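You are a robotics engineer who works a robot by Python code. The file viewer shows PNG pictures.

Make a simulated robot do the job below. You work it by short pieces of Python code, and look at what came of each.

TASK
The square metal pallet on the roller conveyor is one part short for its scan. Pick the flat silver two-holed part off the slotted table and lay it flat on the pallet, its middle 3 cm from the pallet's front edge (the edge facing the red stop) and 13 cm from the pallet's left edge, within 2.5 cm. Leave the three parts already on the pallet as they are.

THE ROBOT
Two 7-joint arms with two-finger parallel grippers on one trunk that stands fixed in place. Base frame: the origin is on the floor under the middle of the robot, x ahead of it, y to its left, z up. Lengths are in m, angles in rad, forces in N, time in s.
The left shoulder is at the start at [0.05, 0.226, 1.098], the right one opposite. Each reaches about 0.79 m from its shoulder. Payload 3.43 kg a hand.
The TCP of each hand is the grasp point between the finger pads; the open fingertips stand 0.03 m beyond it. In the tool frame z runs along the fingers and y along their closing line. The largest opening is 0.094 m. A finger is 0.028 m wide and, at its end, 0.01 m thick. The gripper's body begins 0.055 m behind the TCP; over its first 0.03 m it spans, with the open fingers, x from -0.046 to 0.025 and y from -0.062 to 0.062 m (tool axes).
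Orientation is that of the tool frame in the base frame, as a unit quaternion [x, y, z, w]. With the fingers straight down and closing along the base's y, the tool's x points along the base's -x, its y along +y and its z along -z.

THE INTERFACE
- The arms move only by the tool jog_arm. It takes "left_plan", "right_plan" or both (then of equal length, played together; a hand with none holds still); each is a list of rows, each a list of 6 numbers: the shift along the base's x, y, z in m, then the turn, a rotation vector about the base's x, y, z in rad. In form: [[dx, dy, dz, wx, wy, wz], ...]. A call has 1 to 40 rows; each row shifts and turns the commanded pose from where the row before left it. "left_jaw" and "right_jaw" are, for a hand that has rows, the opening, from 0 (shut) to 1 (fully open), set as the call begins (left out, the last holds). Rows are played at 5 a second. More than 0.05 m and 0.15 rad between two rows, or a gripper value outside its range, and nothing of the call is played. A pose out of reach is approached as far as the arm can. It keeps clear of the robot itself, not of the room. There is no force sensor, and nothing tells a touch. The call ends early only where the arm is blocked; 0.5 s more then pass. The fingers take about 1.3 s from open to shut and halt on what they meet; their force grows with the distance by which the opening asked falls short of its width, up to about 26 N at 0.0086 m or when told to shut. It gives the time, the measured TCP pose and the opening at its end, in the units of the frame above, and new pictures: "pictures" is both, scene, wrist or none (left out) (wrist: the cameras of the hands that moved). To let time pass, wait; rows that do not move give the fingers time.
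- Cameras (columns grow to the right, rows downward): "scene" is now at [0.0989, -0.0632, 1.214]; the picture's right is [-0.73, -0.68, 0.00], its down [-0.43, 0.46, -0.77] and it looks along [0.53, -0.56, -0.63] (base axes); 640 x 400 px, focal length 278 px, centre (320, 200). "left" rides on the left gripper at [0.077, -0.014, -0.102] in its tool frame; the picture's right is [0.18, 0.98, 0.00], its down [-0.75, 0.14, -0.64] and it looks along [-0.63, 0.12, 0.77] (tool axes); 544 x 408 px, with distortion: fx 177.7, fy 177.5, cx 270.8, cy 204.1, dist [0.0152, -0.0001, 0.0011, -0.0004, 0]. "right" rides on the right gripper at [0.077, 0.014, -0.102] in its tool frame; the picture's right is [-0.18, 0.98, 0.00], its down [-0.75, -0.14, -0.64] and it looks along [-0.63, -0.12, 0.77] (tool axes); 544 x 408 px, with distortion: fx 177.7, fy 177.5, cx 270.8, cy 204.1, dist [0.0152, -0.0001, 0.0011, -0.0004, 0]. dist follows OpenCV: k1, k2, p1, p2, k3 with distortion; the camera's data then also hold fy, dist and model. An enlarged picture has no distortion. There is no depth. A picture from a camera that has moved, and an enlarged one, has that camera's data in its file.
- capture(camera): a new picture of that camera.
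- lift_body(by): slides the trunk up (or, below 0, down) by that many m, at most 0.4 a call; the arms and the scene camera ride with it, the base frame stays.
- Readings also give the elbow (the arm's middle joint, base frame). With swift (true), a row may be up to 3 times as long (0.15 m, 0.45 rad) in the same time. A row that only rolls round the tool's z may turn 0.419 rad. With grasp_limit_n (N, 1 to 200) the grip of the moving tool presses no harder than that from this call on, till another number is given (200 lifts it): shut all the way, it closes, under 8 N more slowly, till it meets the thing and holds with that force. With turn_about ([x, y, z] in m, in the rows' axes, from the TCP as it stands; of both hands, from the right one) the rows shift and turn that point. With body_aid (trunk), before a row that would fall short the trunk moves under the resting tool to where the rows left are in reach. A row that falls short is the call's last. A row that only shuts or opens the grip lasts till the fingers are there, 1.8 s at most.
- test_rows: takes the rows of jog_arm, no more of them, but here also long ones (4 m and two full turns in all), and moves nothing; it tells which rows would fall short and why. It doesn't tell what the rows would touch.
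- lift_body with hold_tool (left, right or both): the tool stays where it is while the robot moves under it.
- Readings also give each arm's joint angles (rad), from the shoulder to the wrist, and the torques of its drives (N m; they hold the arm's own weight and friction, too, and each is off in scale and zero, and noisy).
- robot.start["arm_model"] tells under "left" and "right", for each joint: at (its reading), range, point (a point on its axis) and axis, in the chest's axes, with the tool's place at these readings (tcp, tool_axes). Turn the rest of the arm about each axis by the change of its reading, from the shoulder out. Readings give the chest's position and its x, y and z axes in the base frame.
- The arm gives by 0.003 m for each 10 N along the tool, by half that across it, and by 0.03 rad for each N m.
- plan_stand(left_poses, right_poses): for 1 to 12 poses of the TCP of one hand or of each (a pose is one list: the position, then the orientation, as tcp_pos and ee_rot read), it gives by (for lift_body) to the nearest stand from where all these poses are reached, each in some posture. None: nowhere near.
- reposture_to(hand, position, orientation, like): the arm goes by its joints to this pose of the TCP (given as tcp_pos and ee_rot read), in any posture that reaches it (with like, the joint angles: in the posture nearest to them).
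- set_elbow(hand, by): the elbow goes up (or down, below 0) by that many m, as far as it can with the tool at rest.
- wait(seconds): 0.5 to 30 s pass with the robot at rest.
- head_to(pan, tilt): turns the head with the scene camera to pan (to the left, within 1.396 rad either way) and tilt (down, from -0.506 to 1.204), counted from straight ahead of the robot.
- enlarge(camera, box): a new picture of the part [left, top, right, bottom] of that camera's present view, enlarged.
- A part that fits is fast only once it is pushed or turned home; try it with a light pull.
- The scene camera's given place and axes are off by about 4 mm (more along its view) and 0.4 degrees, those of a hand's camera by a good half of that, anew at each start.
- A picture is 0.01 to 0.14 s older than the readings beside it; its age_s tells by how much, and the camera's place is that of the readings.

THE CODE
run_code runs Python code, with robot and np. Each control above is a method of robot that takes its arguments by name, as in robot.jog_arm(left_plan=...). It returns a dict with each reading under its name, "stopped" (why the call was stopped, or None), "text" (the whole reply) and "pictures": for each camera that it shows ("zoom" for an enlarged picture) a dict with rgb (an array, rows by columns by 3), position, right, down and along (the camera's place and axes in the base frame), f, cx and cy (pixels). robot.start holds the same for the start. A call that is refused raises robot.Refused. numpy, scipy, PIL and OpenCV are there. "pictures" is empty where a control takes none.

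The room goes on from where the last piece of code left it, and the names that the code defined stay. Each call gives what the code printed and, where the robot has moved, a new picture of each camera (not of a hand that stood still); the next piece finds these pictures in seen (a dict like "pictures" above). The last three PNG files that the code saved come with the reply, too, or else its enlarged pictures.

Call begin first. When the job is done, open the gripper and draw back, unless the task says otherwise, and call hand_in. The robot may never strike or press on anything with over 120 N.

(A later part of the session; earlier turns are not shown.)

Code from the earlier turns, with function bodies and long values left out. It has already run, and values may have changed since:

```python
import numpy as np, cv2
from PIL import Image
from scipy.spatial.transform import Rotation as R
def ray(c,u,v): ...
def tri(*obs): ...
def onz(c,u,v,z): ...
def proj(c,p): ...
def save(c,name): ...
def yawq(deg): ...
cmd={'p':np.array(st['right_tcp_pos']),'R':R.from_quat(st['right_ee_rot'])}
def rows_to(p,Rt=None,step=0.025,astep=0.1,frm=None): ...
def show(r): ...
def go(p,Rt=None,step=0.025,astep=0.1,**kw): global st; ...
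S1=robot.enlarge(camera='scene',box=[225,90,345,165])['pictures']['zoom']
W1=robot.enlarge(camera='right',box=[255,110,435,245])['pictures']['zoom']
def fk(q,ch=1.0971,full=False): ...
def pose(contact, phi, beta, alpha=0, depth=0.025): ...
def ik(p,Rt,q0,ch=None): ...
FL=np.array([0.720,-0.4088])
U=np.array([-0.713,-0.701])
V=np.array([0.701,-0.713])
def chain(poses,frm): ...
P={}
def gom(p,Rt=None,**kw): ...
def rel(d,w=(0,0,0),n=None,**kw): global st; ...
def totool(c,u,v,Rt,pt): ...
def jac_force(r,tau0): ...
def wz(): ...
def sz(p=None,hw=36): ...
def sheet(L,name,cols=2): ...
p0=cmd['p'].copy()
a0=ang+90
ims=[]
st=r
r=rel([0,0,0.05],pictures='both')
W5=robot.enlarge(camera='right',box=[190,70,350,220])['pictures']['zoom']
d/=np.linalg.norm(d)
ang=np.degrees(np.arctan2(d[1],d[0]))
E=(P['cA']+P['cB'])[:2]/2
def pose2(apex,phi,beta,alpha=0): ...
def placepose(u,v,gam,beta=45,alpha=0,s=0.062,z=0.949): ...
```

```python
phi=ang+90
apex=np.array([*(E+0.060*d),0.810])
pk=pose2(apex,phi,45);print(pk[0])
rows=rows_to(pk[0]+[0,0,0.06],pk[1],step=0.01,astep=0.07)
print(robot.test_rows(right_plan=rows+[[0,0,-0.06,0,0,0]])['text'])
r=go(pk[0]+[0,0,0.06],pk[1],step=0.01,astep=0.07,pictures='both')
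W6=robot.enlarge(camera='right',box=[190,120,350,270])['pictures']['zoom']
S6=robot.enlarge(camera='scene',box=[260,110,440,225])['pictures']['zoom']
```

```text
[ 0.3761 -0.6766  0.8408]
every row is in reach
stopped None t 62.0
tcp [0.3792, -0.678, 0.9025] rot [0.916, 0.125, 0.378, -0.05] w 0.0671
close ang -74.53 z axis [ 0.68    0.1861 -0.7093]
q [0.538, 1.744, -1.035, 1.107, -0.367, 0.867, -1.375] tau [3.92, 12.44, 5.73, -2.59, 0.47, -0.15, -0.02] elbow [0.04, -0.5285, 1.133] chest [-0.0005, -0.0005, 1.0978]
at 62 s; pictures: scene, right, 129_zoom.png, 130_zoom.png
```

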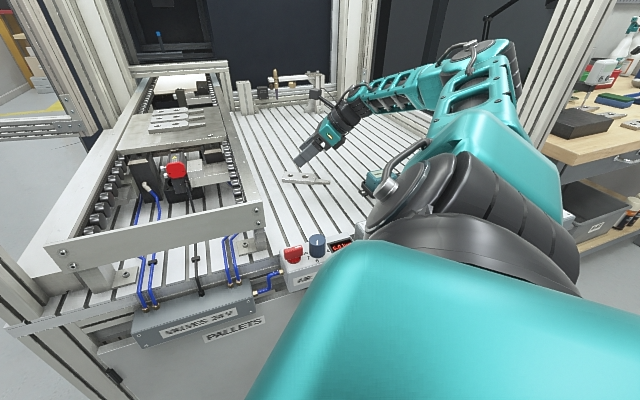

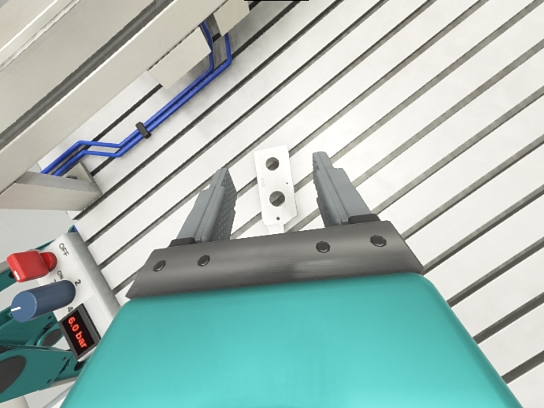

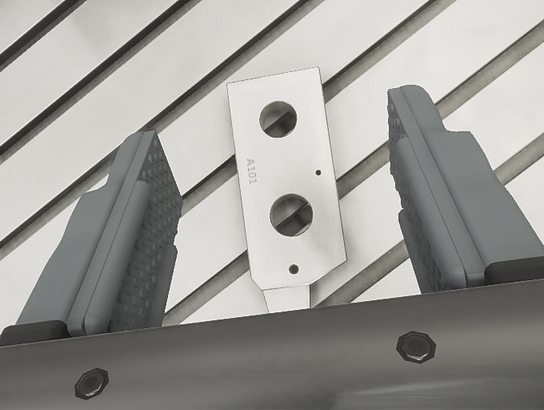

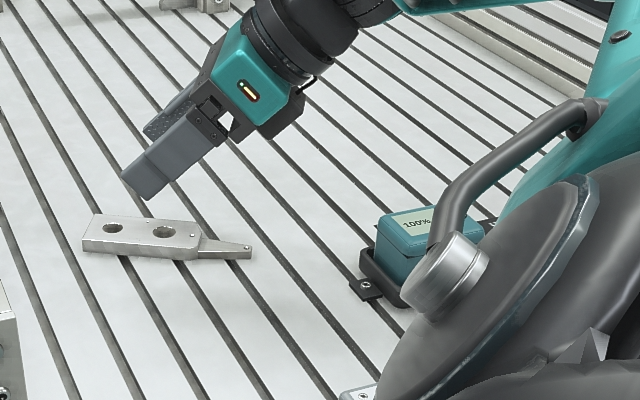

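```python
for k,uv in {'h1':(292,215),'h2':(278.5,119),'cA':(318,68),'cB':(227,83)}.items(): print(k,onz(W6,*uv,0.8215))
r=go(pk[0]+[-0.001,0.001,0.02],step=0.008)
r=go(pk[0]+[-0.001,0.001,0.007],step=0.005)
def descend(maxd,step=0.001,thr=4.5):
    global st
    T=[np.array(st['right_joint torques'])]+[np.array(robot.wait(seconds=0.5)['right_joint torques']) for _ in range(2)]
    tau0=np.mean(T,0)
    for i in range(int(round(maxd/step))):
        r=robot.jog_arm(right_plan=[[0,0,-step,0,0,0]]);cmd['p'][2]-=step;st=r
        f=jac_force(r,tau0)
        print(round(cmd['p'][2],4),r['right_tcp_pos'],r['right_joint torques'],round(f,1))
        if f>thr or r['stopped']: break
descend(0.011)
save(sz(hw=45),'a.png');save(robot.enlarge(camera='right',box=[190,100,350,250])['pictures']['zoom'],'b.png')
```

```text
h1 [ 0.3842 -0.6734  0.8215]
h2 [ 0.4254 -0.6619  0.8215]
cA [ 0.4496 -0.6761  0.8215]
cB [ 0.4394 -0.6365  0.8215]
stopped None t 63.5
tcp [0.3768, -0.6758, 0.8608] rot [0.916, 0.124, 0.378, -0.05] w 0.0671
close ang -74.63 z axis [ 0.6802  0.1854 -0.7092]
q [0.531, 1.679, -1.107, 1.068, -0.293, 0.826, -1.47] tau [3.89, 13.16, 5.24, -2.71, 0.56, -0.15, -0.07] elbow [0.0463, -0.5322, 1.113] chest [-0.0004, -0.0006, 1.0978]
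stopped None t 64.4
tcp [0.3758, -0.6747, 0.8489] rot [0.916, 0.124, 0.378, -0.05] w 0.0671
close ang -74.63 z axis [ 0.6802  0.1854 -0.7092]
q [0.525, 1.663, -1.133, 1.058, -0.26, 0.812, -1.508] tau [3.93, 12.6, 5.29, -2.49, 0.53, -0.13, -0.05] elbow [0.0511, -0.5304, 1.1081] chest [-0.0005, -0.0005, 1.0978]
0.8468 [0.3779, -0.6774, 0.8475] [4.21, 12.58, 5.1, -2.81, 0.59, 0.02, -0.05] 0.5
0.8458 [0.3763, -0.678, 0.8473] [3.98, 13.42, 5.07, -2.83, 0.56, 0.01, -0.05] -0.1
0.8448 [0.3753, -0.678, 0.8458] [3.89, 12.64, 5.31, -2.98, 0.58, -0.09, -0.04] 0.4
0.8438 [0.3767, -0.6769, 0.8452] [3.88, 12.8, 5.26, -3.0, 0.58, -0.02, -0.07] 0.3
0.8428 [0.3764, -0.6767, 0.8445] [4.07, 12.62, 5.08, -3.04, 0.59, -0.06, -0.06] 0.5
0.8418 [0.3772, -0.6763, 0.8439] [4.05, 12.86, 5.14, -2.88, 0.59, -0.05, -0.08] 0.3
0.8408 [0.377, -0.676, 0.8418] [3.97, 12.81, 5.14, -2.99, 0.59, -0.09, -0.07] 0.4
0.8398 [0.377, -0.6772, 0.8413] [3.81, 12.65, 5.05, -2.76, 0.48, -0.04, -0.02] 0.8
0.8388 [0.377, -0.6772, 0.8413] [3.64, 11.97, 4.39, -3.1, 0.4, -0.06, -0.13] 2.1
0.8378 [0.3769, -0.6773, 0.8412] [2.9, 11.42, 3.89, -2.79, 0.18, -0.03, -0.15] 3.8
0.8368 [0.3769, -0.6773, 0.8412] [2.41, 10.91, 3.41, -2.68, 0.12, -0.09, -0.11] 5.2
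at 70 s; pictures: scene, right, a.png, b.png
```

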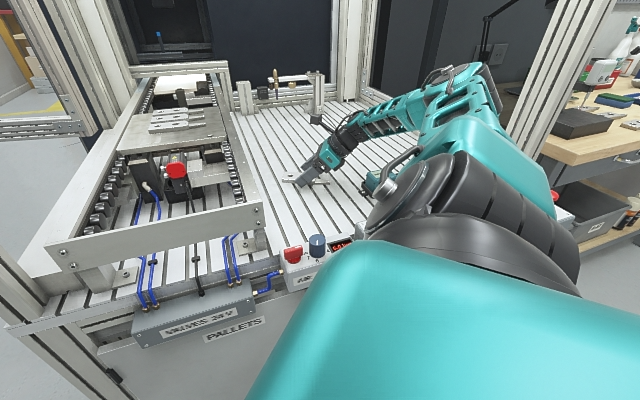

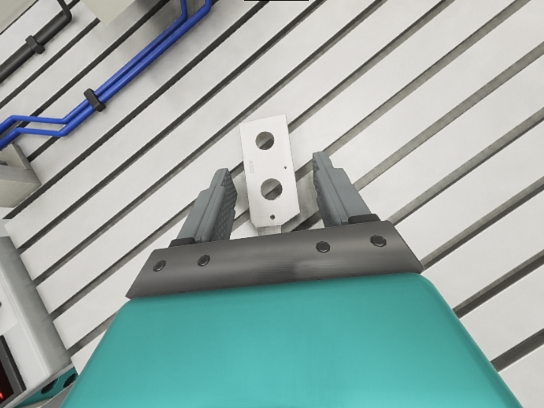

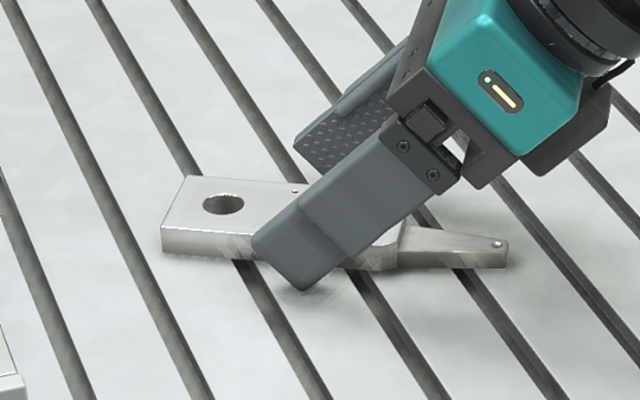

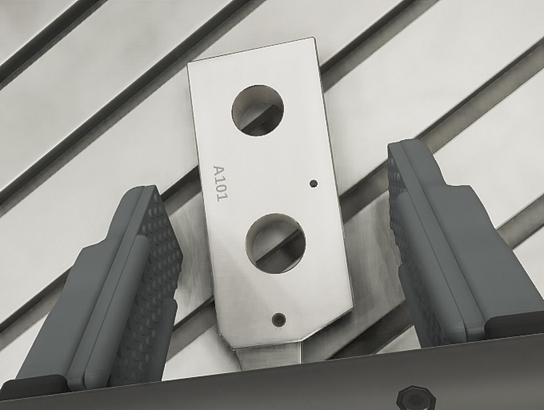

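```python
r=rel([0,0,0.0037],n=1)
r=robot.jog_arm(right_plan=[[0,0,0,0,0,0]],right_jaw=0.0,grasp_limit_n=200);st=r;show(r)
z_grasp=st['right_tcp_pos'][2]
def wz(): return robot.enlarge(camera='right',box=[190,100,350,250])['pictures']['zoom']
ims=[wz()];sims=[sz(hw=45)];st_grasp=st
r=rel([0,0,0.011],n=3);ims.append(wz());sims.append(sz(hw=45))
w=[[0.012,0,0,0,0,0.08]]*2+[[-0.012,0,0,0,0,-0.08]]*4+[[0.012,0,0,0,0,0.08]]*2+[[0,0.012,0,0,0,0]]*2+[[0,-0.012,0,0,0,0]]*2
r=robot.jog_arm(right_plan=w);st=r;show(r);ims.append(wz());sims.append(sz(hw=45))
r=robot.wait(seconds=3.0);st=r;print(r['right_gripper_width']);ims.append(wz());sims.append(sz(hw=45))
sheet(ims,'a.png');sheet(sims,'b.png')
```

```text
stopped None t 70.6
tcp [0.3769, -0.6772, 0.8412] rot [0.916, 0.124, 0.378, -0.051] w 0.0675
close ang -74.59 z axis [ 0.6799  0.1872 -0.709 ]
q [0.522, 1.642, -1.136, 1.035, -0.251, 0.813, -1.524] tau [3.71, 12.93, 5.02, -2.22, 0.3, -0.15, 0.0] elbow [0.0544, -0.5276, 1.1023] chest [-0.0004, -0.0005, 1.0977]
stopped None t 71.8
tcp [0.3769, -0.6777, 0.8413] rot [0.916, 0.125, 0.378, -0.052] w 0.0411
close ang -74.44 z axis [ 0.6793  0.1897 -0.7089]
q [0.522, 1.641, -1.134, 1.031, -0.253, 0.817, -1.522] tau [4.31, 13.39, 5.23, -2.18, 0.39, 0.02, 0.02] elbow [0.0552, -0.5294, 1.106] chest [-0.0005, -0.0005, 1.0978]
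stopped None t 72.8
tcp [0.376, -0.6774, 0.8536] rot [0.916, 0.125, 0.378, -0.052] w 0.0411
close ang -74.44 z axis [ 0.6793  0.1897 -0.7089]
q [0.525, 1.667, -1.119, 1.054, -0.276, 0.824, -1.494] tau [4.94, 13.35, 5.85, -3.0, 0.68, -0.04, -0.01] elbow [0.0522, -0.5292, 1.111] chest [-0.0005, -0.0006, 1.0978]
stopped None t 75.6
tcp [0.378, -0.679, 0.8522] rot [0.916, 0.126, 0.379, -0.05] w 0.0411
close ang -74.43 z axis [ 0.681   0.1869 -0.708 ]
q [0.471, 1.665, -1.075, 1.047, -0.257, 0.826, -1.51] tau [4.83, 13.93, 5.43, -2.44, 0.67, -0.12, -0.03] elbow [0.0526, -0.5268, 1.1136] chest [-0.0005, -0.0006, 1.0978]
0.0411
at 79 s; pictures: scene, right, a.png, b.png
```

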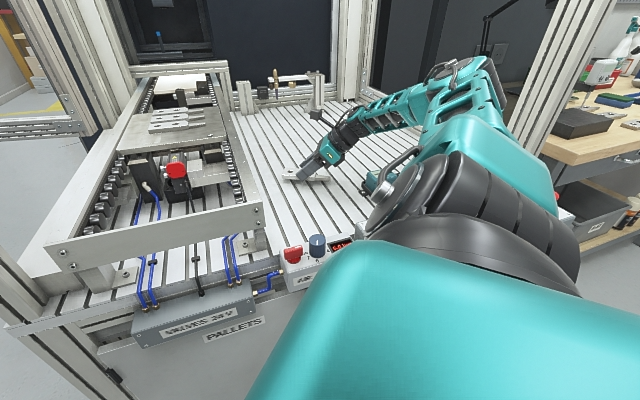

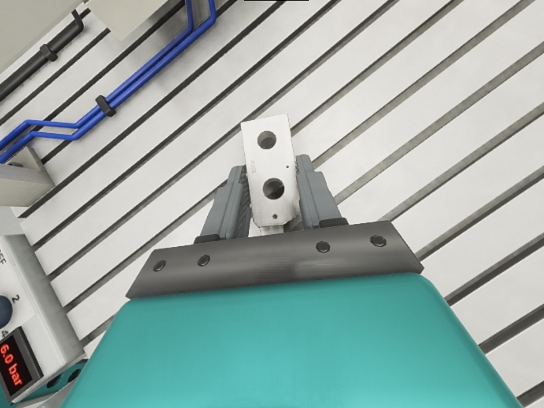

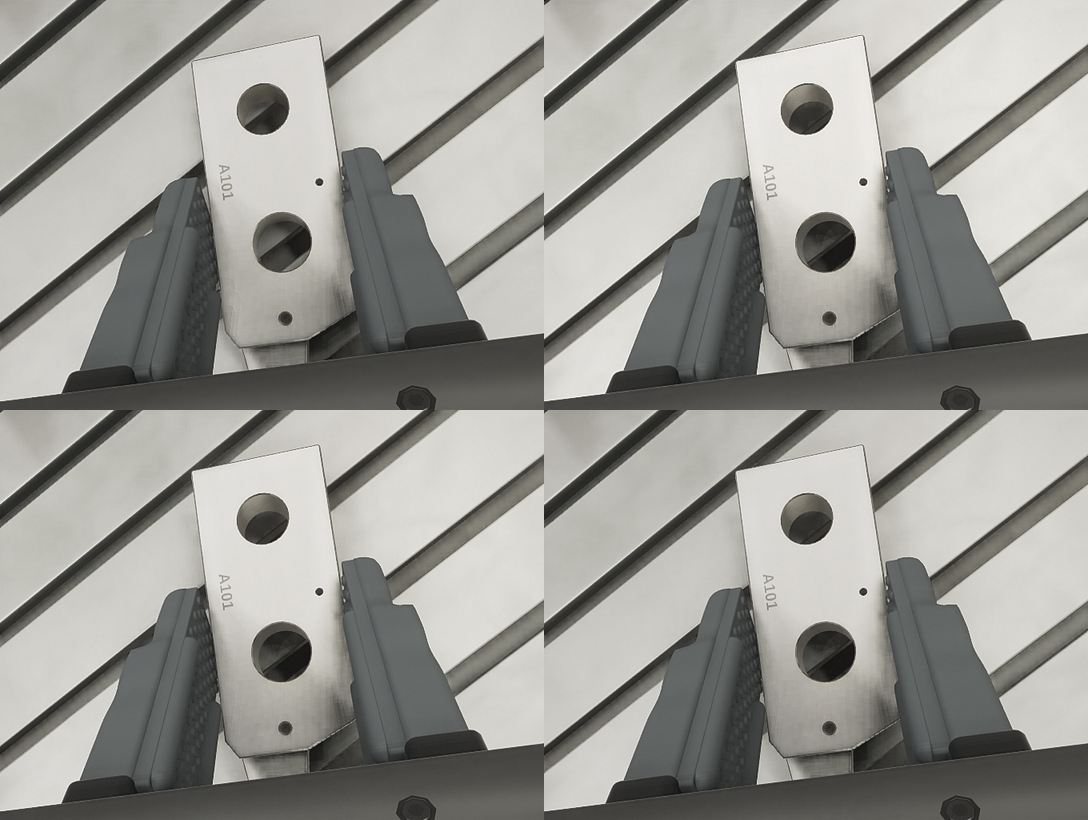

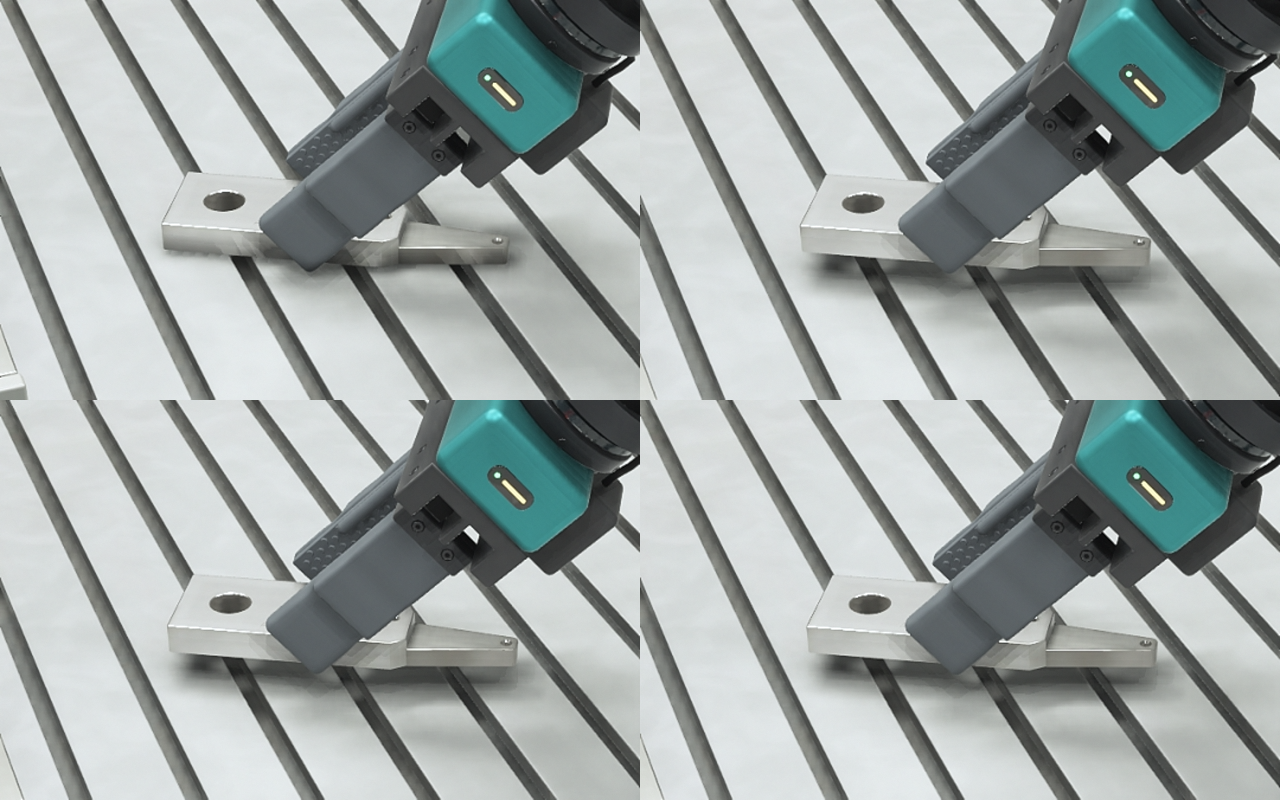

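```python
Wg=ims[0];Rg=R.from_quat(st_grasp['right_ee_rot']);pg=np.array(st_grasp['right_tcp_pos'])
for k,uv in {'h1':(282.5,242),'h2':(262.5,109),'cA':(319,36),'cB':(192,62)}.items():
    P[k]=onz(Wg,*uv,0.822);print(k,P[k])
print('w',np.linalg.norm(P['cA']-P['cB']))
Eg=(P['cA']+P['cB'])/2;xg=Rg.apply([1,0,0]);dg=-xg*np.array([1,1,0]);dg/=np.linalg.norm(dg)
mid_bottom=Eg+0.0675*dg-[0,0,0.012];print('mid',mid_bottom,'in tool',Rg.inv().apply(mid_bottom-pg))
MB=Rg.inv().apply(mid_bottom-pg);phig=np.degrees(np.arctan2(Rg.apply([0,1,0])[1],Rg.apply([0,1,0])[0]))
def pp(u,v,gam,z):
    Rt=R.from_euler('z',-45.5+gam-phig,degrees=True)*Rg
    return np.array([*(FL+u*U+v*V),z])-Rt.apply(MB),Rt
def uv_(p): q=np.array(p)[:2]-FL;return np.array([q@U,q@V])
print('rail screw',tri((S1,591,268),(W1,6,220)))
print('now uv',uv_(mid_bottom),'first part hole uv',uv_([0.70,-0.563]))
cur=(np.array(st['right_tcp_pos']),R.from_quat(st['right_ee_rot']))
for gam in (-18,-20,-22):
    ps=[(cur[0]+[0,0,0.17],cur[1]),pp(0.33,0.02,gam,0.985),pp(0.135,0.022,gam,0.985),pp(0.135,0.022,gam,0.947)]
    print(gam,robot.test_rows(right_plan=chain(ps,cur))['text'])
```

```text
h1 [ 0.3851 -0.6762  0.822 ]
h2 [ 0.4258 -0.6643  0.822 ]
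cA [ 0.4504 -0.6788  0.822 ]
cB [ 0.4394 -0.6393  0.822 ]
w 0.04095899338155397
mid [ 0.3799 -0.6771  0.81  ] in tool [-0.0199  0.0002  0.0243]
rail screw (array([ 0.5293, -0.5826,  0.9484]), [0.0003, 0.0003])
now uv [ 0.4306 -0.0471] first part hole uv [0.1224 0.0959]
-18 every row is in reach
-20 every row is in reach
-22 every row is in reach
at 79 s; pictures: scene
```

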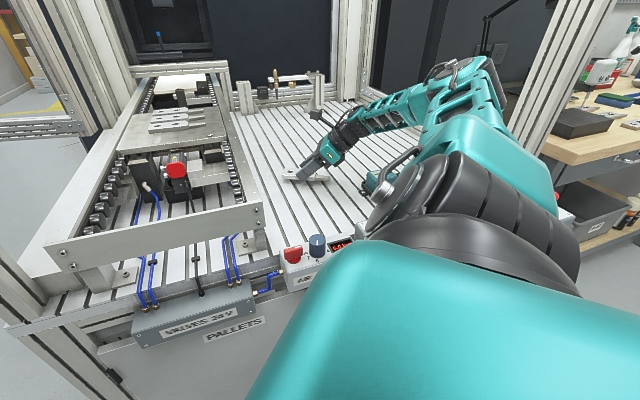

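```python
robot.head_to(pan=-0.85,tilt=0.55)
ims=[]
for dz in (0.03,0.04,0.05,0.045):
    r=rel([0,0,dz]);ims.append(wz())
    if r['right_gripper_width']<0.039 or r['stopped']: break
sheet(ims,'a.png');print(cmd['p'])
```

```text
stopped None t 81.0
tcp [0.3776, -0.6763, 0.8826] rot [0.916, 0.126, 0.378, -0.05] w 0.0411
close ang -74.42 z axis [ 0.6797  0.1868 -0.7093]
q [0.475, 1.719, -1.031, 1.087, -0.3, 0.845, -1.442] tau [4.81, 14.2, 5.71, -2.67, 0.74, -0.04, -0.09] elbow [0.0454, -0.5259, 1.1279] chest [-0.0005, -0.0006, 1.0978]
stopped None t 82.5
tcp [0.3764, -0.6779, 0.9225] rot [0.916, 0.126, 0.378, -0.05] w 0.0411
close ang -74.42 z axis [ 0.6797  0.1868 -0.7093]
q [0.473, 1.789, -0.969, 1.126, -0.347, 0.888, -1.361] tau [4.5, 13.56, 6.07, -3.34, 0.75, -0.1, -0.09] elbow [0.0366, -0.526, 1.1476] chest [-0.0004, -0.0006, 1.0978]
stopped None t 84.2
tcp [0.3774, -0.677, 0.973] rot [0.916, 0.125, 0.378, -0.05] w 0.0411
close ang -74.53 z axis [ 0.68    0.1861 -0.7093]
q [0.45, 1.848, -0.852, 1.127, -0.41, 0.965, -1.262] tau [4.17, 14.12, 6.32, -3.24, 0.75, -0.28, -0.05] elbow [0.0306, -0.5244, 1.1637] chest [-0.0004, -0.0006, 1.0978]
stopped None t 85.9
tcp [0.3766, -0.6757, 1.0174] rot [0.916, 0.126, 0.378, -0.05] w 0.0411
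close ang -74.42 z axis [ 0.6797  0.1868 -0.7093]
q [0.419, 1.902, -0.744, 1.121, -0.445, 1.037, -1.183] tau [3.49, 13.55, 6.65, -3.57, 0.61, -0.26, 0.01] elbow [0.0288, -0.5147, 1.1829] chest [-0.0004, -0.0007, 1.0978]
[ 0.3751 -0.6756  1.0165]
at 86 s; pictures: scene, right, a.png
```

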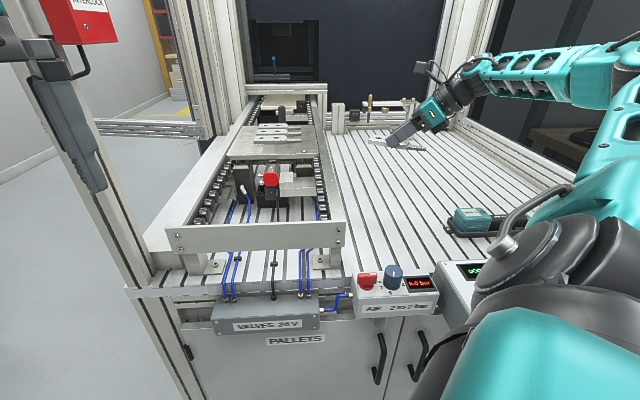

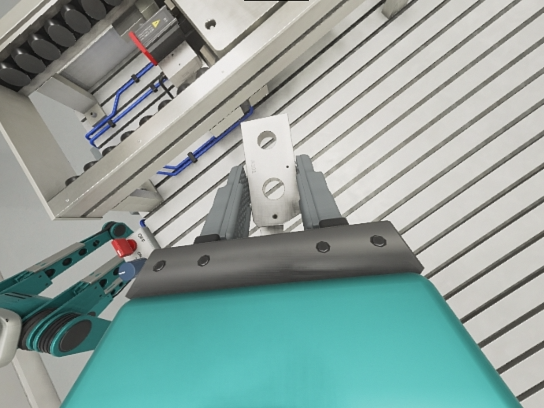

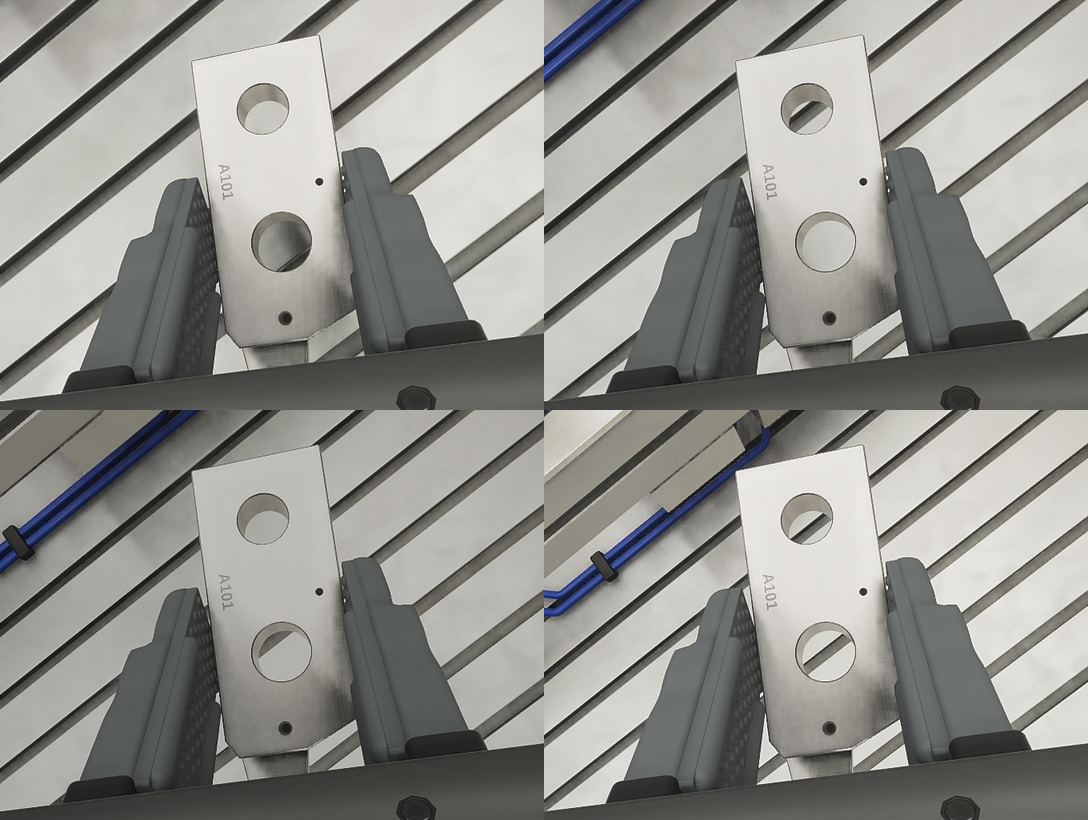

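```python
r=go(*pp(0.33,0.02,-20,0.985),step=0.008,astep=0.04,pictures='wrist')
WA=r['pictures']['right'];WAz=robot.enlarge(camera='right',box=[100,0,372,204])['pictures']['zoom']
if r['right_gripper_width']>0.039 and not r['stopped']:
    r=go(*pp(0.23,0.02,-20,0.985),step=0.008,astep=0.04,pictures='wrist')
    WB=r['pictures']['right'];WBz=robot.enlarge(camera='right',box=[150,20,422,224])['pictures']['zoom']
```

```text
stopped None t 89.4
tcp [0.5001, -0.6567, 1.0182] rot [0.903, 0.198, 0.373, -0.079] w 0.0411
close ang -65.38 z axis [ 0.6424  0.2904 -0.7093]
q [-0.97, 2.025, 0.417, 0.518, -0.168, 1.264, -1.342] tau [9.74, 8.08, 3.63, -4.07, 0.72, -0.3, 0.0] elbow [0.1758, -0.4947, 1.1545] chest [-0.0006, -0.001, 1.092]
stopped None t 92.5
tcp [0.5696, -0.5858, 1.0171] rot [0.903, 0.198, 0.374, -0.079] w 0.0411
close ang -65.39 z axis [ 0.6437  0.2906 -0.708 ]
q [-0.984, 2.152, 0.426, 0.67, -0.155, 1.07, -1.206] tau [11.4, 6.55, 3.99, -4.54, 0.63, -0.37, -0.02] elbow [0.2029, -0.476, 1.1697] chest [-0.0007, -0.001, 1.092]
at 92 s; pictures: scene, right, 184_zoom.png, 186_zoom.png
```

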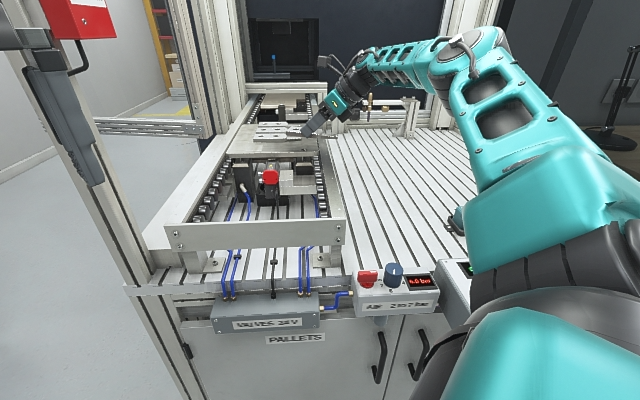

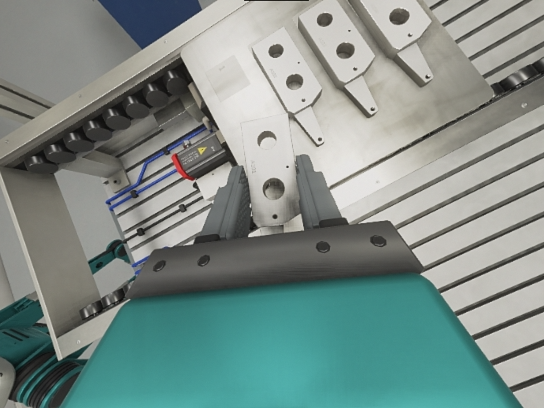

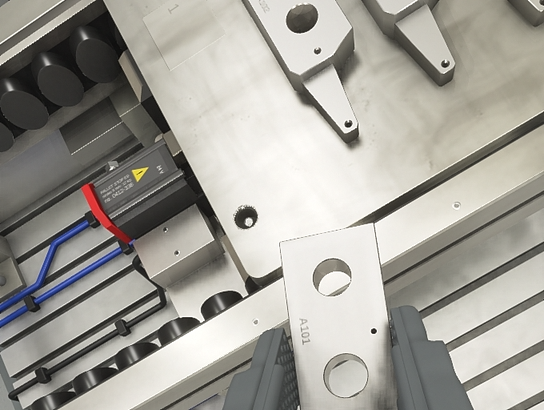

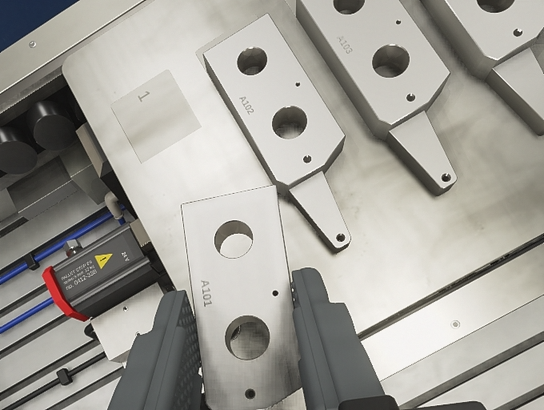

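```python
print('p1h1',tri((WAz,302,17),(WBz,289,122),(W1,253,339)))
print('p1sm',tri((WAz,317,50),(WBz,307,159),(W1,217,342)))
print('p1tip',tri((WAz,349,124),(WBz,341,238),(W1,144,341)))
print('hole',tri((WAz,246,216),(W1,114,242)))
print('screw',tri((WAz,457,205),(WBz,455,324)))
for z in (0.946,0.949):
    print(z)
    print(' front B',[uv_(onz(WBz,*p,z)) for p in [(64,74),(99,140),(134,207)]])
    print(' left B',[uv_(onz(WBz,*p,z)) for p in [(72,52),(146,2)]])
    print(' front A',[uv_(onz(WAz,*p,z)) for p in [(109,12),(176,139),(245,268)]])
    print(' right A',[uv_(onz(WAz,*p,z)) for p in [(270,273),(530,121)]])
    print(' p1',[uv_(onz(WBz,*p,z+0.012)) for p in [(203,53),(268,12),(273,176),(345,137),(252,61),(289,122)]])
Image.fromarray(WBz['rgb']).resize((1088,820),Image.LANCZOS).save('a.png')
```

```text
p1h1 (array([ 0.7015, -0.5641,  0.9607]), [0.0011, 0.0007, 0.0005])
p1sm (array([ 0.6839, -0.5788,  0.9606]), [0.0008, 0.0011, 0.0005])
p1tip (array([ 0.6488, -0.6078,  0.9556]), [0.0007, 0.001, 0.0006])
hole (array([ 0.5882, -0.561 ,  0.9483]), [0.0004, 0.0004])
screw (array([ 0.6218, -0.6779,  0.9464]), [0.0006, 0.0006])
0.946
 front B [array([ 0.0059, -0.0011]), array([ 0.0589, -0.0004]), array([0.1095, 0.    ])]
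 left B [array([-0.0047,  0.0099]), array([-0.0068,  0.0658])]
 front A [array([ 0.0188, -0.0018]), array([ 0.1282, -0.0004]), array([0.2273, 0.0013])]
 right A [array([0.2379, 0.0132]), array([0.2365, 0.1807])]
 p1 [array([0.0575, 0.0772]), array([0.0569, 0.1194]), array([0.1435, 0.0767]), array([0.1446, 0.1192]), array([0.0779, 0.0982]), array([0.121 , 0.0984])]
0.949
 front B [array([ 0.0096, -0.0007]), array([0.0618, 0.    ]), array([0.1116, 0.0004])]
 left B [array([-0.0008,  0.0102]), array([-0.0028,  0.0652])]
 front A [array([ 0.0239, -0.0013]), array([ 0.1316, -0.    ]), array([0.2292, 0.0017])]
 right A [array([0.2397, 0.0134]), array([0.2383, 0.1784])]
 p1 [array([0.0607, 0.0764]), array([0.06  , 0.1179]), array([0.1452, 0.0759]), array([0.1463, 0.1177]), array([0.0807, 0.097 ]), array([0.1231, 0.0973])]
at 92 s; pictures: a.png
```

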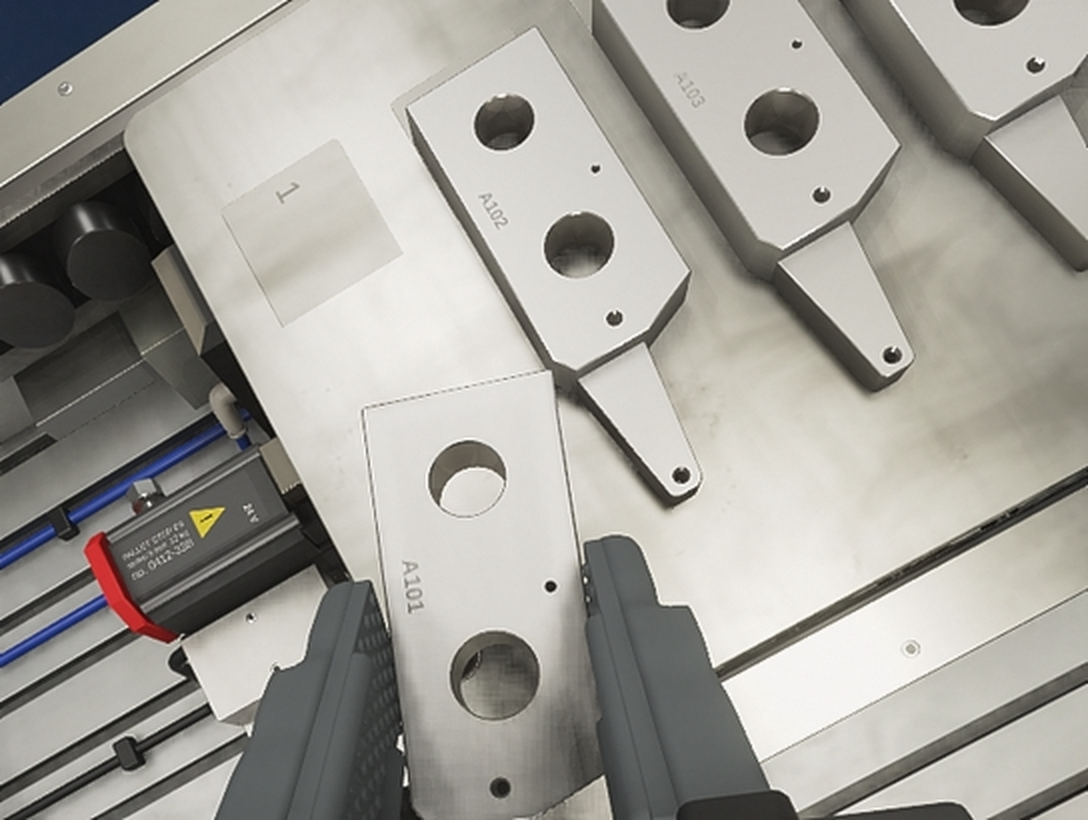

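```python
cur=(cmd['p'],cmd['R'])
for gam in (-14,-16,-17,-18):
    ps=[pp(0.131,0.022,gam,0.975),pp(0.131,0.022,gam,0.944)]
    print(gam,robot.test_rows(right_plan=chain(ps,cur))['text'])
r=go(*pp(0.15,0.02,-20,0.975),step=0.008,astep=0.04,pictures='both')
def partnow():
    Rt=R.from_quat(st['right_ee_rot']);m=np.array(st['right_tcp_pos'])+Rt.apply(MB);n=(Rt*Rg.inv()).apply([0,0,1])
    print('part mid uv',uv_(m),'z',m[2].round(4),'normal',n)
partnow()
save(robot.enlarge(camera='right',box=[150,50,422,254])['pictures']['zoom'],'a.png');save(sz(hw=60),'b.png')
```

```text
-14 right hand would fall short: row 1, 2 (row 1: joint 1 at its end (1 is at the shoulder); short by 0.025 m and 0.035 rad; another posture of the arm reaches the last pose; with body_aid the robot looks for a place from which the rows are in reach)
-16 right hand would fall short: row 1, 2 (row 1: joint 1 at its end (1 is at the shoulder); short by 0.013 m and 0.017 rad; another posture of the arm reaches the last pose; with body_aid the robot looks for a place from which the rows are in reach)
-17 right hand would fall short: row 1, 2 (row 1: joint 1 at its end (1 is at the shoulder); short by 0.005 m and 0.0 rad; another posture of the arm reaches the last pose; with body_aid the robot looks for a place from which the rows are in reach)
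-18 right hand would fall short: row 2 (row 2: joint 1 at its end (1 is at the shoulder); short by 0.023 m and 0.0 rad; another posture of the arm reaches the last pose; with body_aid the robot looks for a place from which the rows are in reach)
stopped None t 95.0
tcp [0.6273, -0.5287, 1.0067] rot [0.903, 0.198, 0.373, -0.079] w 0.0411
close ang -65.38 z axis [ 0.6424  0.2904 -0.7093]
q [-1.114, 2.3, 0.478, 0.628, -0.093, 0.984, -1.136] tau [12.85, 5.0, 3.87, -5.44, 0.7, -0.52, -0.01] elbow [0.2468, -0.4439, 1.1691] chest [-0.0005, -0.001, 1.092]
part mid uv [0.1475 0.0219] z 0.9754 normal [-0.0019  0.0055  1.    ]
at 95 s; pictures: scene, right, a.png, b.png
```

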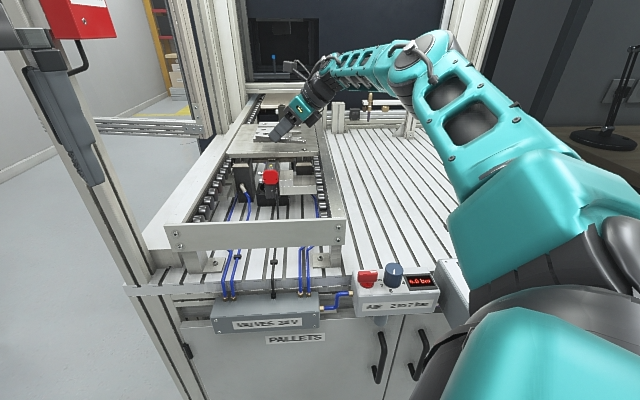

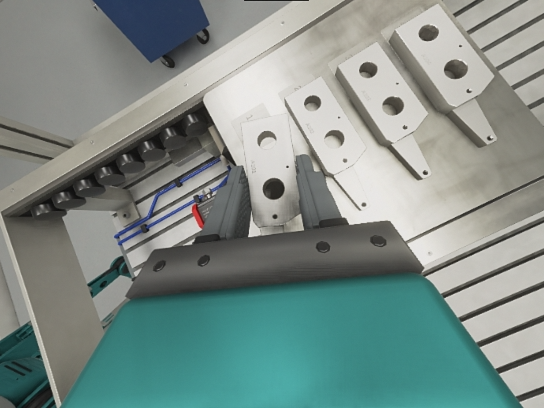

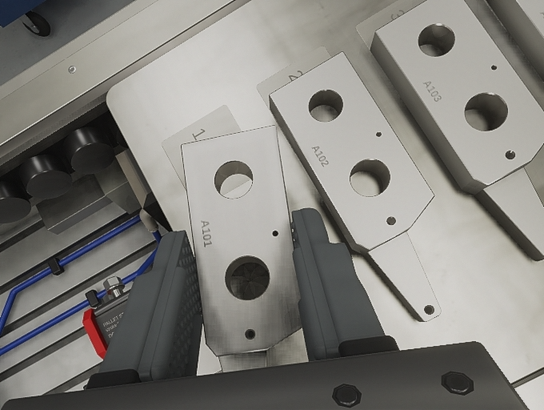

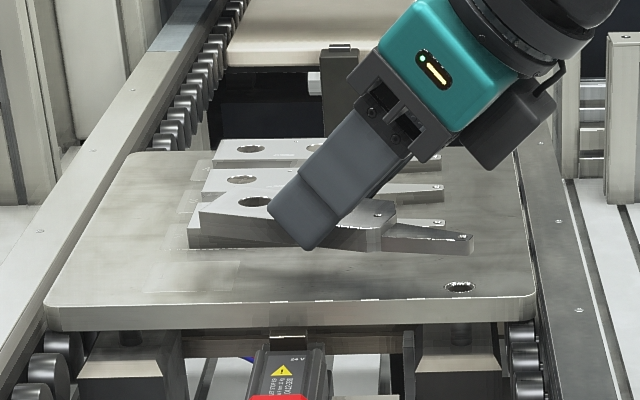

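```python
r=robot.lift_body(by=-0.06,hold_tool='right');st=r;show(r);partnow();print(r['text'][:300])
cmd['p']=np.array(st['right_tcp_pos']);cmd['R']=R.from_quat(st['right_ee_rot'])
cur=(cmd['p'],cmd['R'])
for gam in (-14,-16,-17,-18,-19):
    ps=[pp(0.131,0.022,gam,0.97),pp(0.131,0.022,gam,0.944)]
    print(gam,robot.test_rows(right_plan=chain(ps,cur))['text'])
```

```text
stopped None t 96.6
tcp [0.627, -0.5293, 1.0082] rot [0.903, 0.198, 0.373, -0.079] w 0.0411
close ang -65.38 z axis [ 0.6424  0.2904 -0.7093]
q [-1.063, 2.367, 0.452, 0.476, -0.091, 1.143, -1.075] tau [12.51, 5.35, 3.27, -4.95, 0.68, -0.55, -0.08] elbow [0.2544, -0.4295, 1.1232] chest [-0.0002, 0.0001, 1.0311]
part mid uv [0.1481 0.0221] z 0.9769 normal [-0.0019  0.0055  1.    ]
t: 96.6
left_tcp_pos: [0.3443, -0.0391, 1.0978]
left_ee_rot: [0.0, 1.0, 0.0, 0.0]
left_gripper_width: 0.0939
left_joint angles: [2.032, 0.08, -1.248, 1.463, -1.121, 1.944, -1.597]
left_joint torques: [11.64, 2.39, 5.74, -2.12, -0.04, 0.02, 0.13]
left_elbow: [0.3204, 0.2292, 1.1696]
right_tcp_pos: [0
-14 right hand would fall short: row 1 (row 1: joint 1 at its end (1 is at the shoulder); short by 0.008 m and 0.052 rad; the last pose is in reach with the trunk moved by 0.05 m; with body_aid the robot looks for a place from which the rows are in reach)
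-16 right hand would fall short: row 1 (row 1: joint 1 at its end (1 is at the shoulder); short by 0.007 m and 0.017 rad; another posture of the arm reaches the last pose; with body_aid the robot looks for a place from which the rows are in reach)
-17 every row is in reach
-18 every row is in reach
-19 every row is in reach
at 97 s; pictures: scene, left
```

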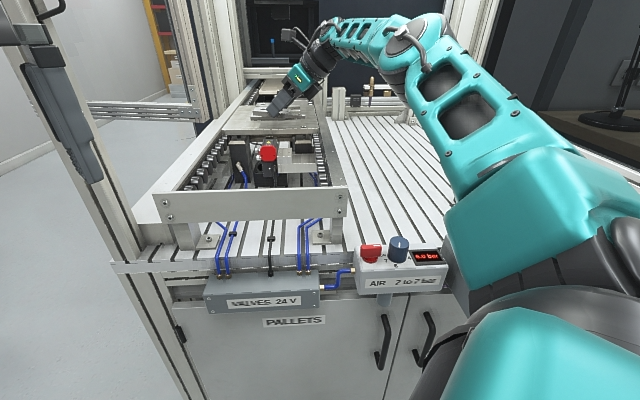

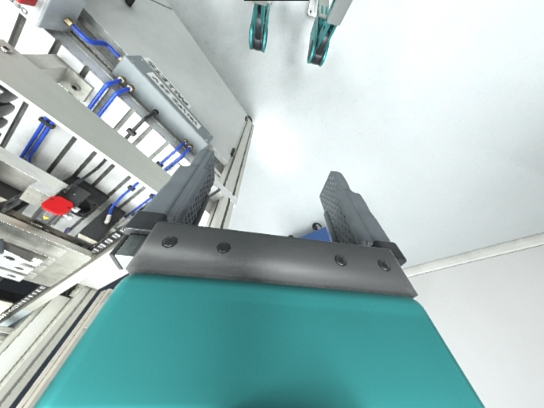

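```python
r=go(*pp(0.133,0.021,-19,0.972),step=0.005,astep=0.03);partnow()
if not r['stopped']:
    r=go(*pp(0.133,0.021,-19,0.956),step=0.004,pictures='both');partnow()
save(robot.enlarge(camera='right',box=[150,50,422,254])['pictures']['zoom'],'a.png');save(sz(hw=60),'b.png')
```

```text
stopped None t 97.8
tcp [0.637, -0.5184, 1.0008] rot [0.902, 0.204, 0.37, -0.086] w 0.0411
close ang -64.41 z axis [ 0.6327  0.3063 -0.7113]
q [-1.129, 2.403, 0.478, 0.405, -0.065, 1.173, -1.082] tau [13.67, 4.83, 3.07, -5.3, 0.71, -0.55, -0.02] elbow [0.2684, -0.4212, 1.1166] chest [0.0, 0.0001, 1.0311]
part mid uv [0.1333 0.021 ] z 0.9695 normal [ 0.0045 -0.0016  1.    ]
stopped None t 99.2
tcp [0.6373, -0.5181, 0.9867] rot [0.902, 0.203, 0.37, -0.086] w 0.0411
close ang -64.52 z axis [ 0.6331  0.3056 -0.7112]
q [-1.126, 2.384, 0.476, 0.469, -0.066, 1.119, -1.094] tau [13.32, 4.76, 3.15, -5.57, 0.73, -0.42, -0.03] elbow [0.2641, -0.4279, 1.1136] chest [0.0, -0.0, 1.0311]
part mid uv [0.1329 0.021 ] z 0.9554 normal [ 0.0047 -0.0024  1.    ]
at 99 s; pictures: scene, right, a.png, b.png
```

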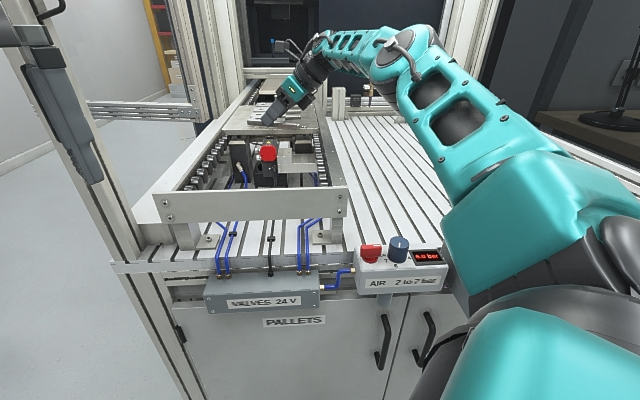

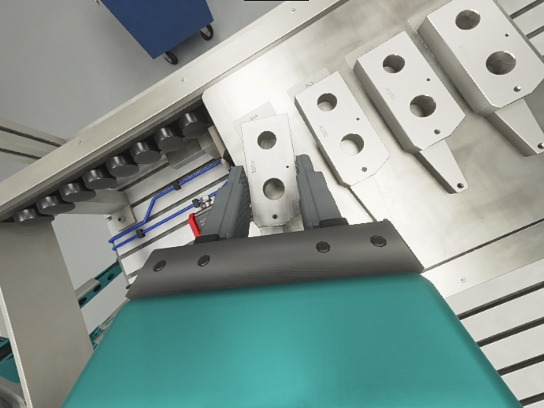

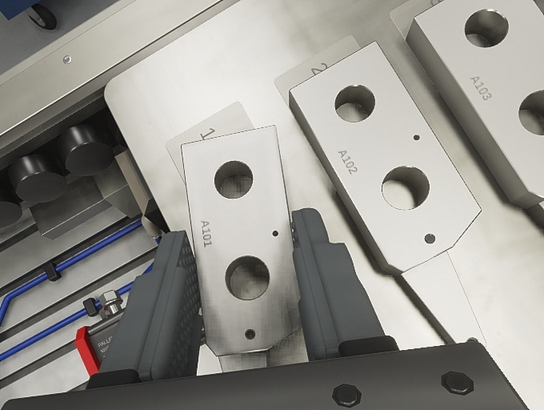

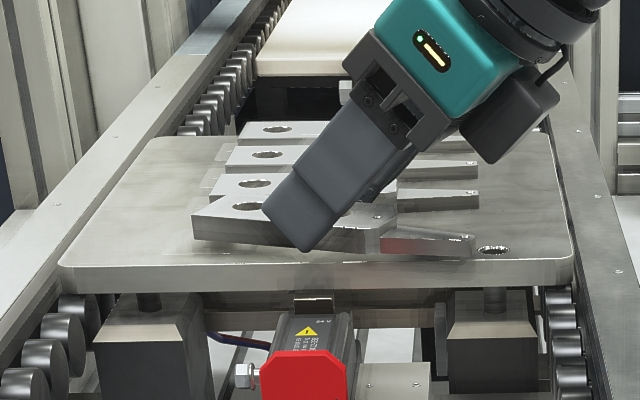

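```python
descend(0.013,thr=2.5);partnow()
save(robot.enlarge(camera='right',box=[150,50,422,254])['pictures']['zoom'],'a.png');save(sz(hw=60),'b.png')
```

```text
0.9863 [0.6374, -0.519, 0.9852] [13.45, 4.52, 3.45, -5.85, 0.78, -0.45, -0.05] -0.1
0.9853 [0.6375, -0.5191, 0.9848] [13.48, 4.6, 3.18, -5.81, 0.72, -0.44, -0.09] 0.0
0.9843 [0.6368, -0.5166, 0.9838] [13.46, 3.98, 3.48, -5.23, 0.74, -0.5, -0.07] 0.4
0.9833 [0.638, -0.5176, 0.9813] [13.56, 4.01, 3.12, -5.32, 0.68, -0.49, -0.02] 0.4
0.9823 [0.638, -0.5176, 0.981] [13.2, 3.88, 3.48, -5.37, 0.73, -0.49, -0.07] 0.7
0.9813 [0.6381, -0.5176, 0.981] [12.84, 3.94, 3.22, -5.47, 0.69, -0.46, -0.05] 1.1
0.9803 [0.637, -0.5199, 0.9804] [11.25, 4.39, 1.84, -4.51, 0.25, -0.27, 0.03] 4.1
part mid uv [0.1343 0.0222] z 0.9491 normal [-0.0004 -0.0001  1.    ]
at 103 s; pictures: scene, right, a.png, b.png
```

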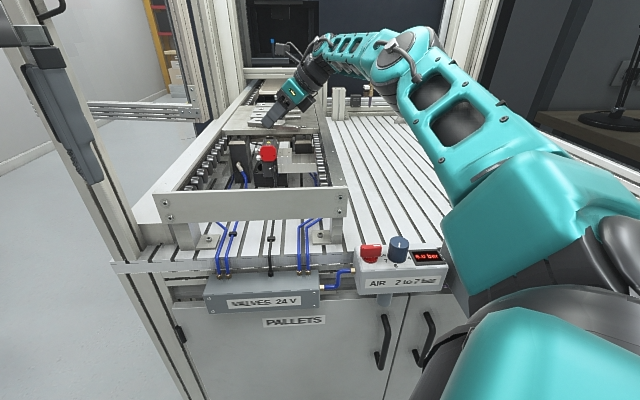

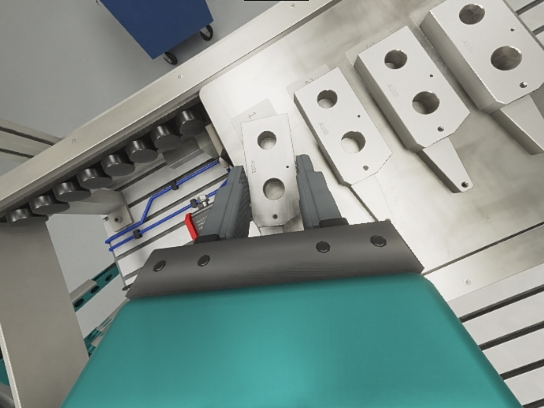

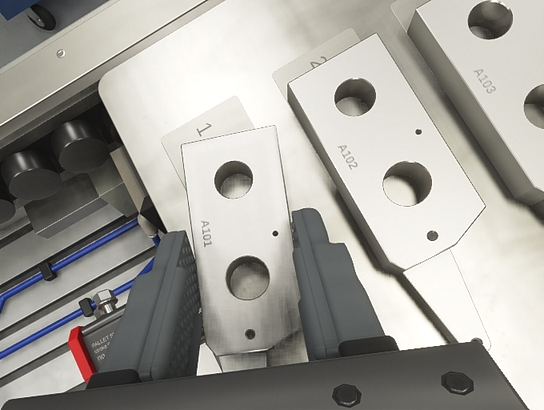

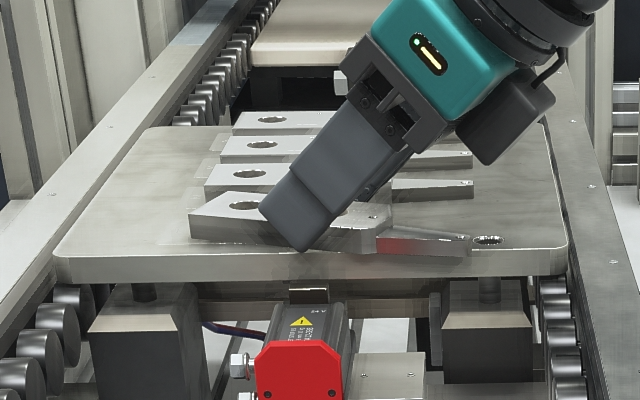

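```python
z_touch=st['right_tcp_pos'][2];R_place=R.from_quat(st['right_ee_rot'])
r=rel([0,0,0.001],n=1)
r=robot.jog_arm(right_plan=[[0,0,0,0,0,0]],right_jaw=0.57);st=r;show(r)
tipdir=np.array([np.cos(np.radians(-154.5)),np.sin(np.radians(-154.5)),0])
r=rel(np.array([0,0,0.02])+0.004*tipdir,n=5)
r=rel(np.array([0,0,0.025])+0.035*tipdir,n=6,right_jaw=0.95,pictures='both')
WP=robot.enlarge(camera='right',box=[150,50,422,254])['pictures']['zoom'];save(WP,'a.png')
SP=sz(np.array([*(FL+0.13*U+0.05*V),0.96]),hw=60);save(SP,'b.png')
```

```text
stopped None t 103.4
tcp [0.637, -0.5199, 0.9805] rot [0.901, 0.205, 0.372, -0.085] w 0.0411
close ang -64.35 z axis [ 0.6359  0.3059 -0.7086]
q [-1.133, 2.379, 0.48, 0.478, -0.063, 1.107, -1.103] tau [11.59, 4.45, 2.72, -5.13, 0.47, -0.24, -0.02] elbow [0.2631, -0.428, 1.1118] chest [-0.0002, 0.0003, 1.0312]
stopped None t 104.0
tcp [0.6368, -0.5197, 0.9803] rot [0.901, 0.205, 0.372, -0.085] w 0.053
close ang -64.35 z axis [ 0.6359  0.3059 -0.7086]
q [-1.129, 2.377, 0.478, 0.485, -0.065, 1.103, -1.103] tau [11.73, 3.92, 2.51, -5.09, 0.36, -0.35, -0.06] elbow [0.2638, -0.4266, 1.1108] chest [-0.0003, 0.0003, 1.0311]
stopped None t 105.4
tcp [0.6336, -0.5196, 1.0011] rot [0.901, 0.205, 0.372, -0.086] w 0.0535
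close ang -64.31 z axis [ 0.6353  0.3076 -0.7083]
q [-1.093, 2.382, 0.466, 0.466, -0.075, 1.145, -1.084] tau [13.03, 4.41, 2.55, -5.01, 0.5, -0.45, 0.02] elbow [0.2589, -0.4275, 1.1213] chest [0.0, 0.0001, 1.0311]
stopped None t 106.8
tcp [0.6036, -0.5351, 1.0258] rot [0.901, 0.204, 0.372, -0.086] w 0.0893
close ang -64.41 z axis [ 0.6358  0.307  -0.7082]
q [-0.92, 2.302, 0.401, 0.613, -0.143, 1.141, -1.07] tau [11.24, 7.31, 3.44, -5.08, 0.55, -0.28, -0.02] elbow [0.2262, -0.4466, 1.1417] chest [-0.0002, 0.0001, 1.0311]
at 107 s; pictures: scene, right, a.png, b.png
```

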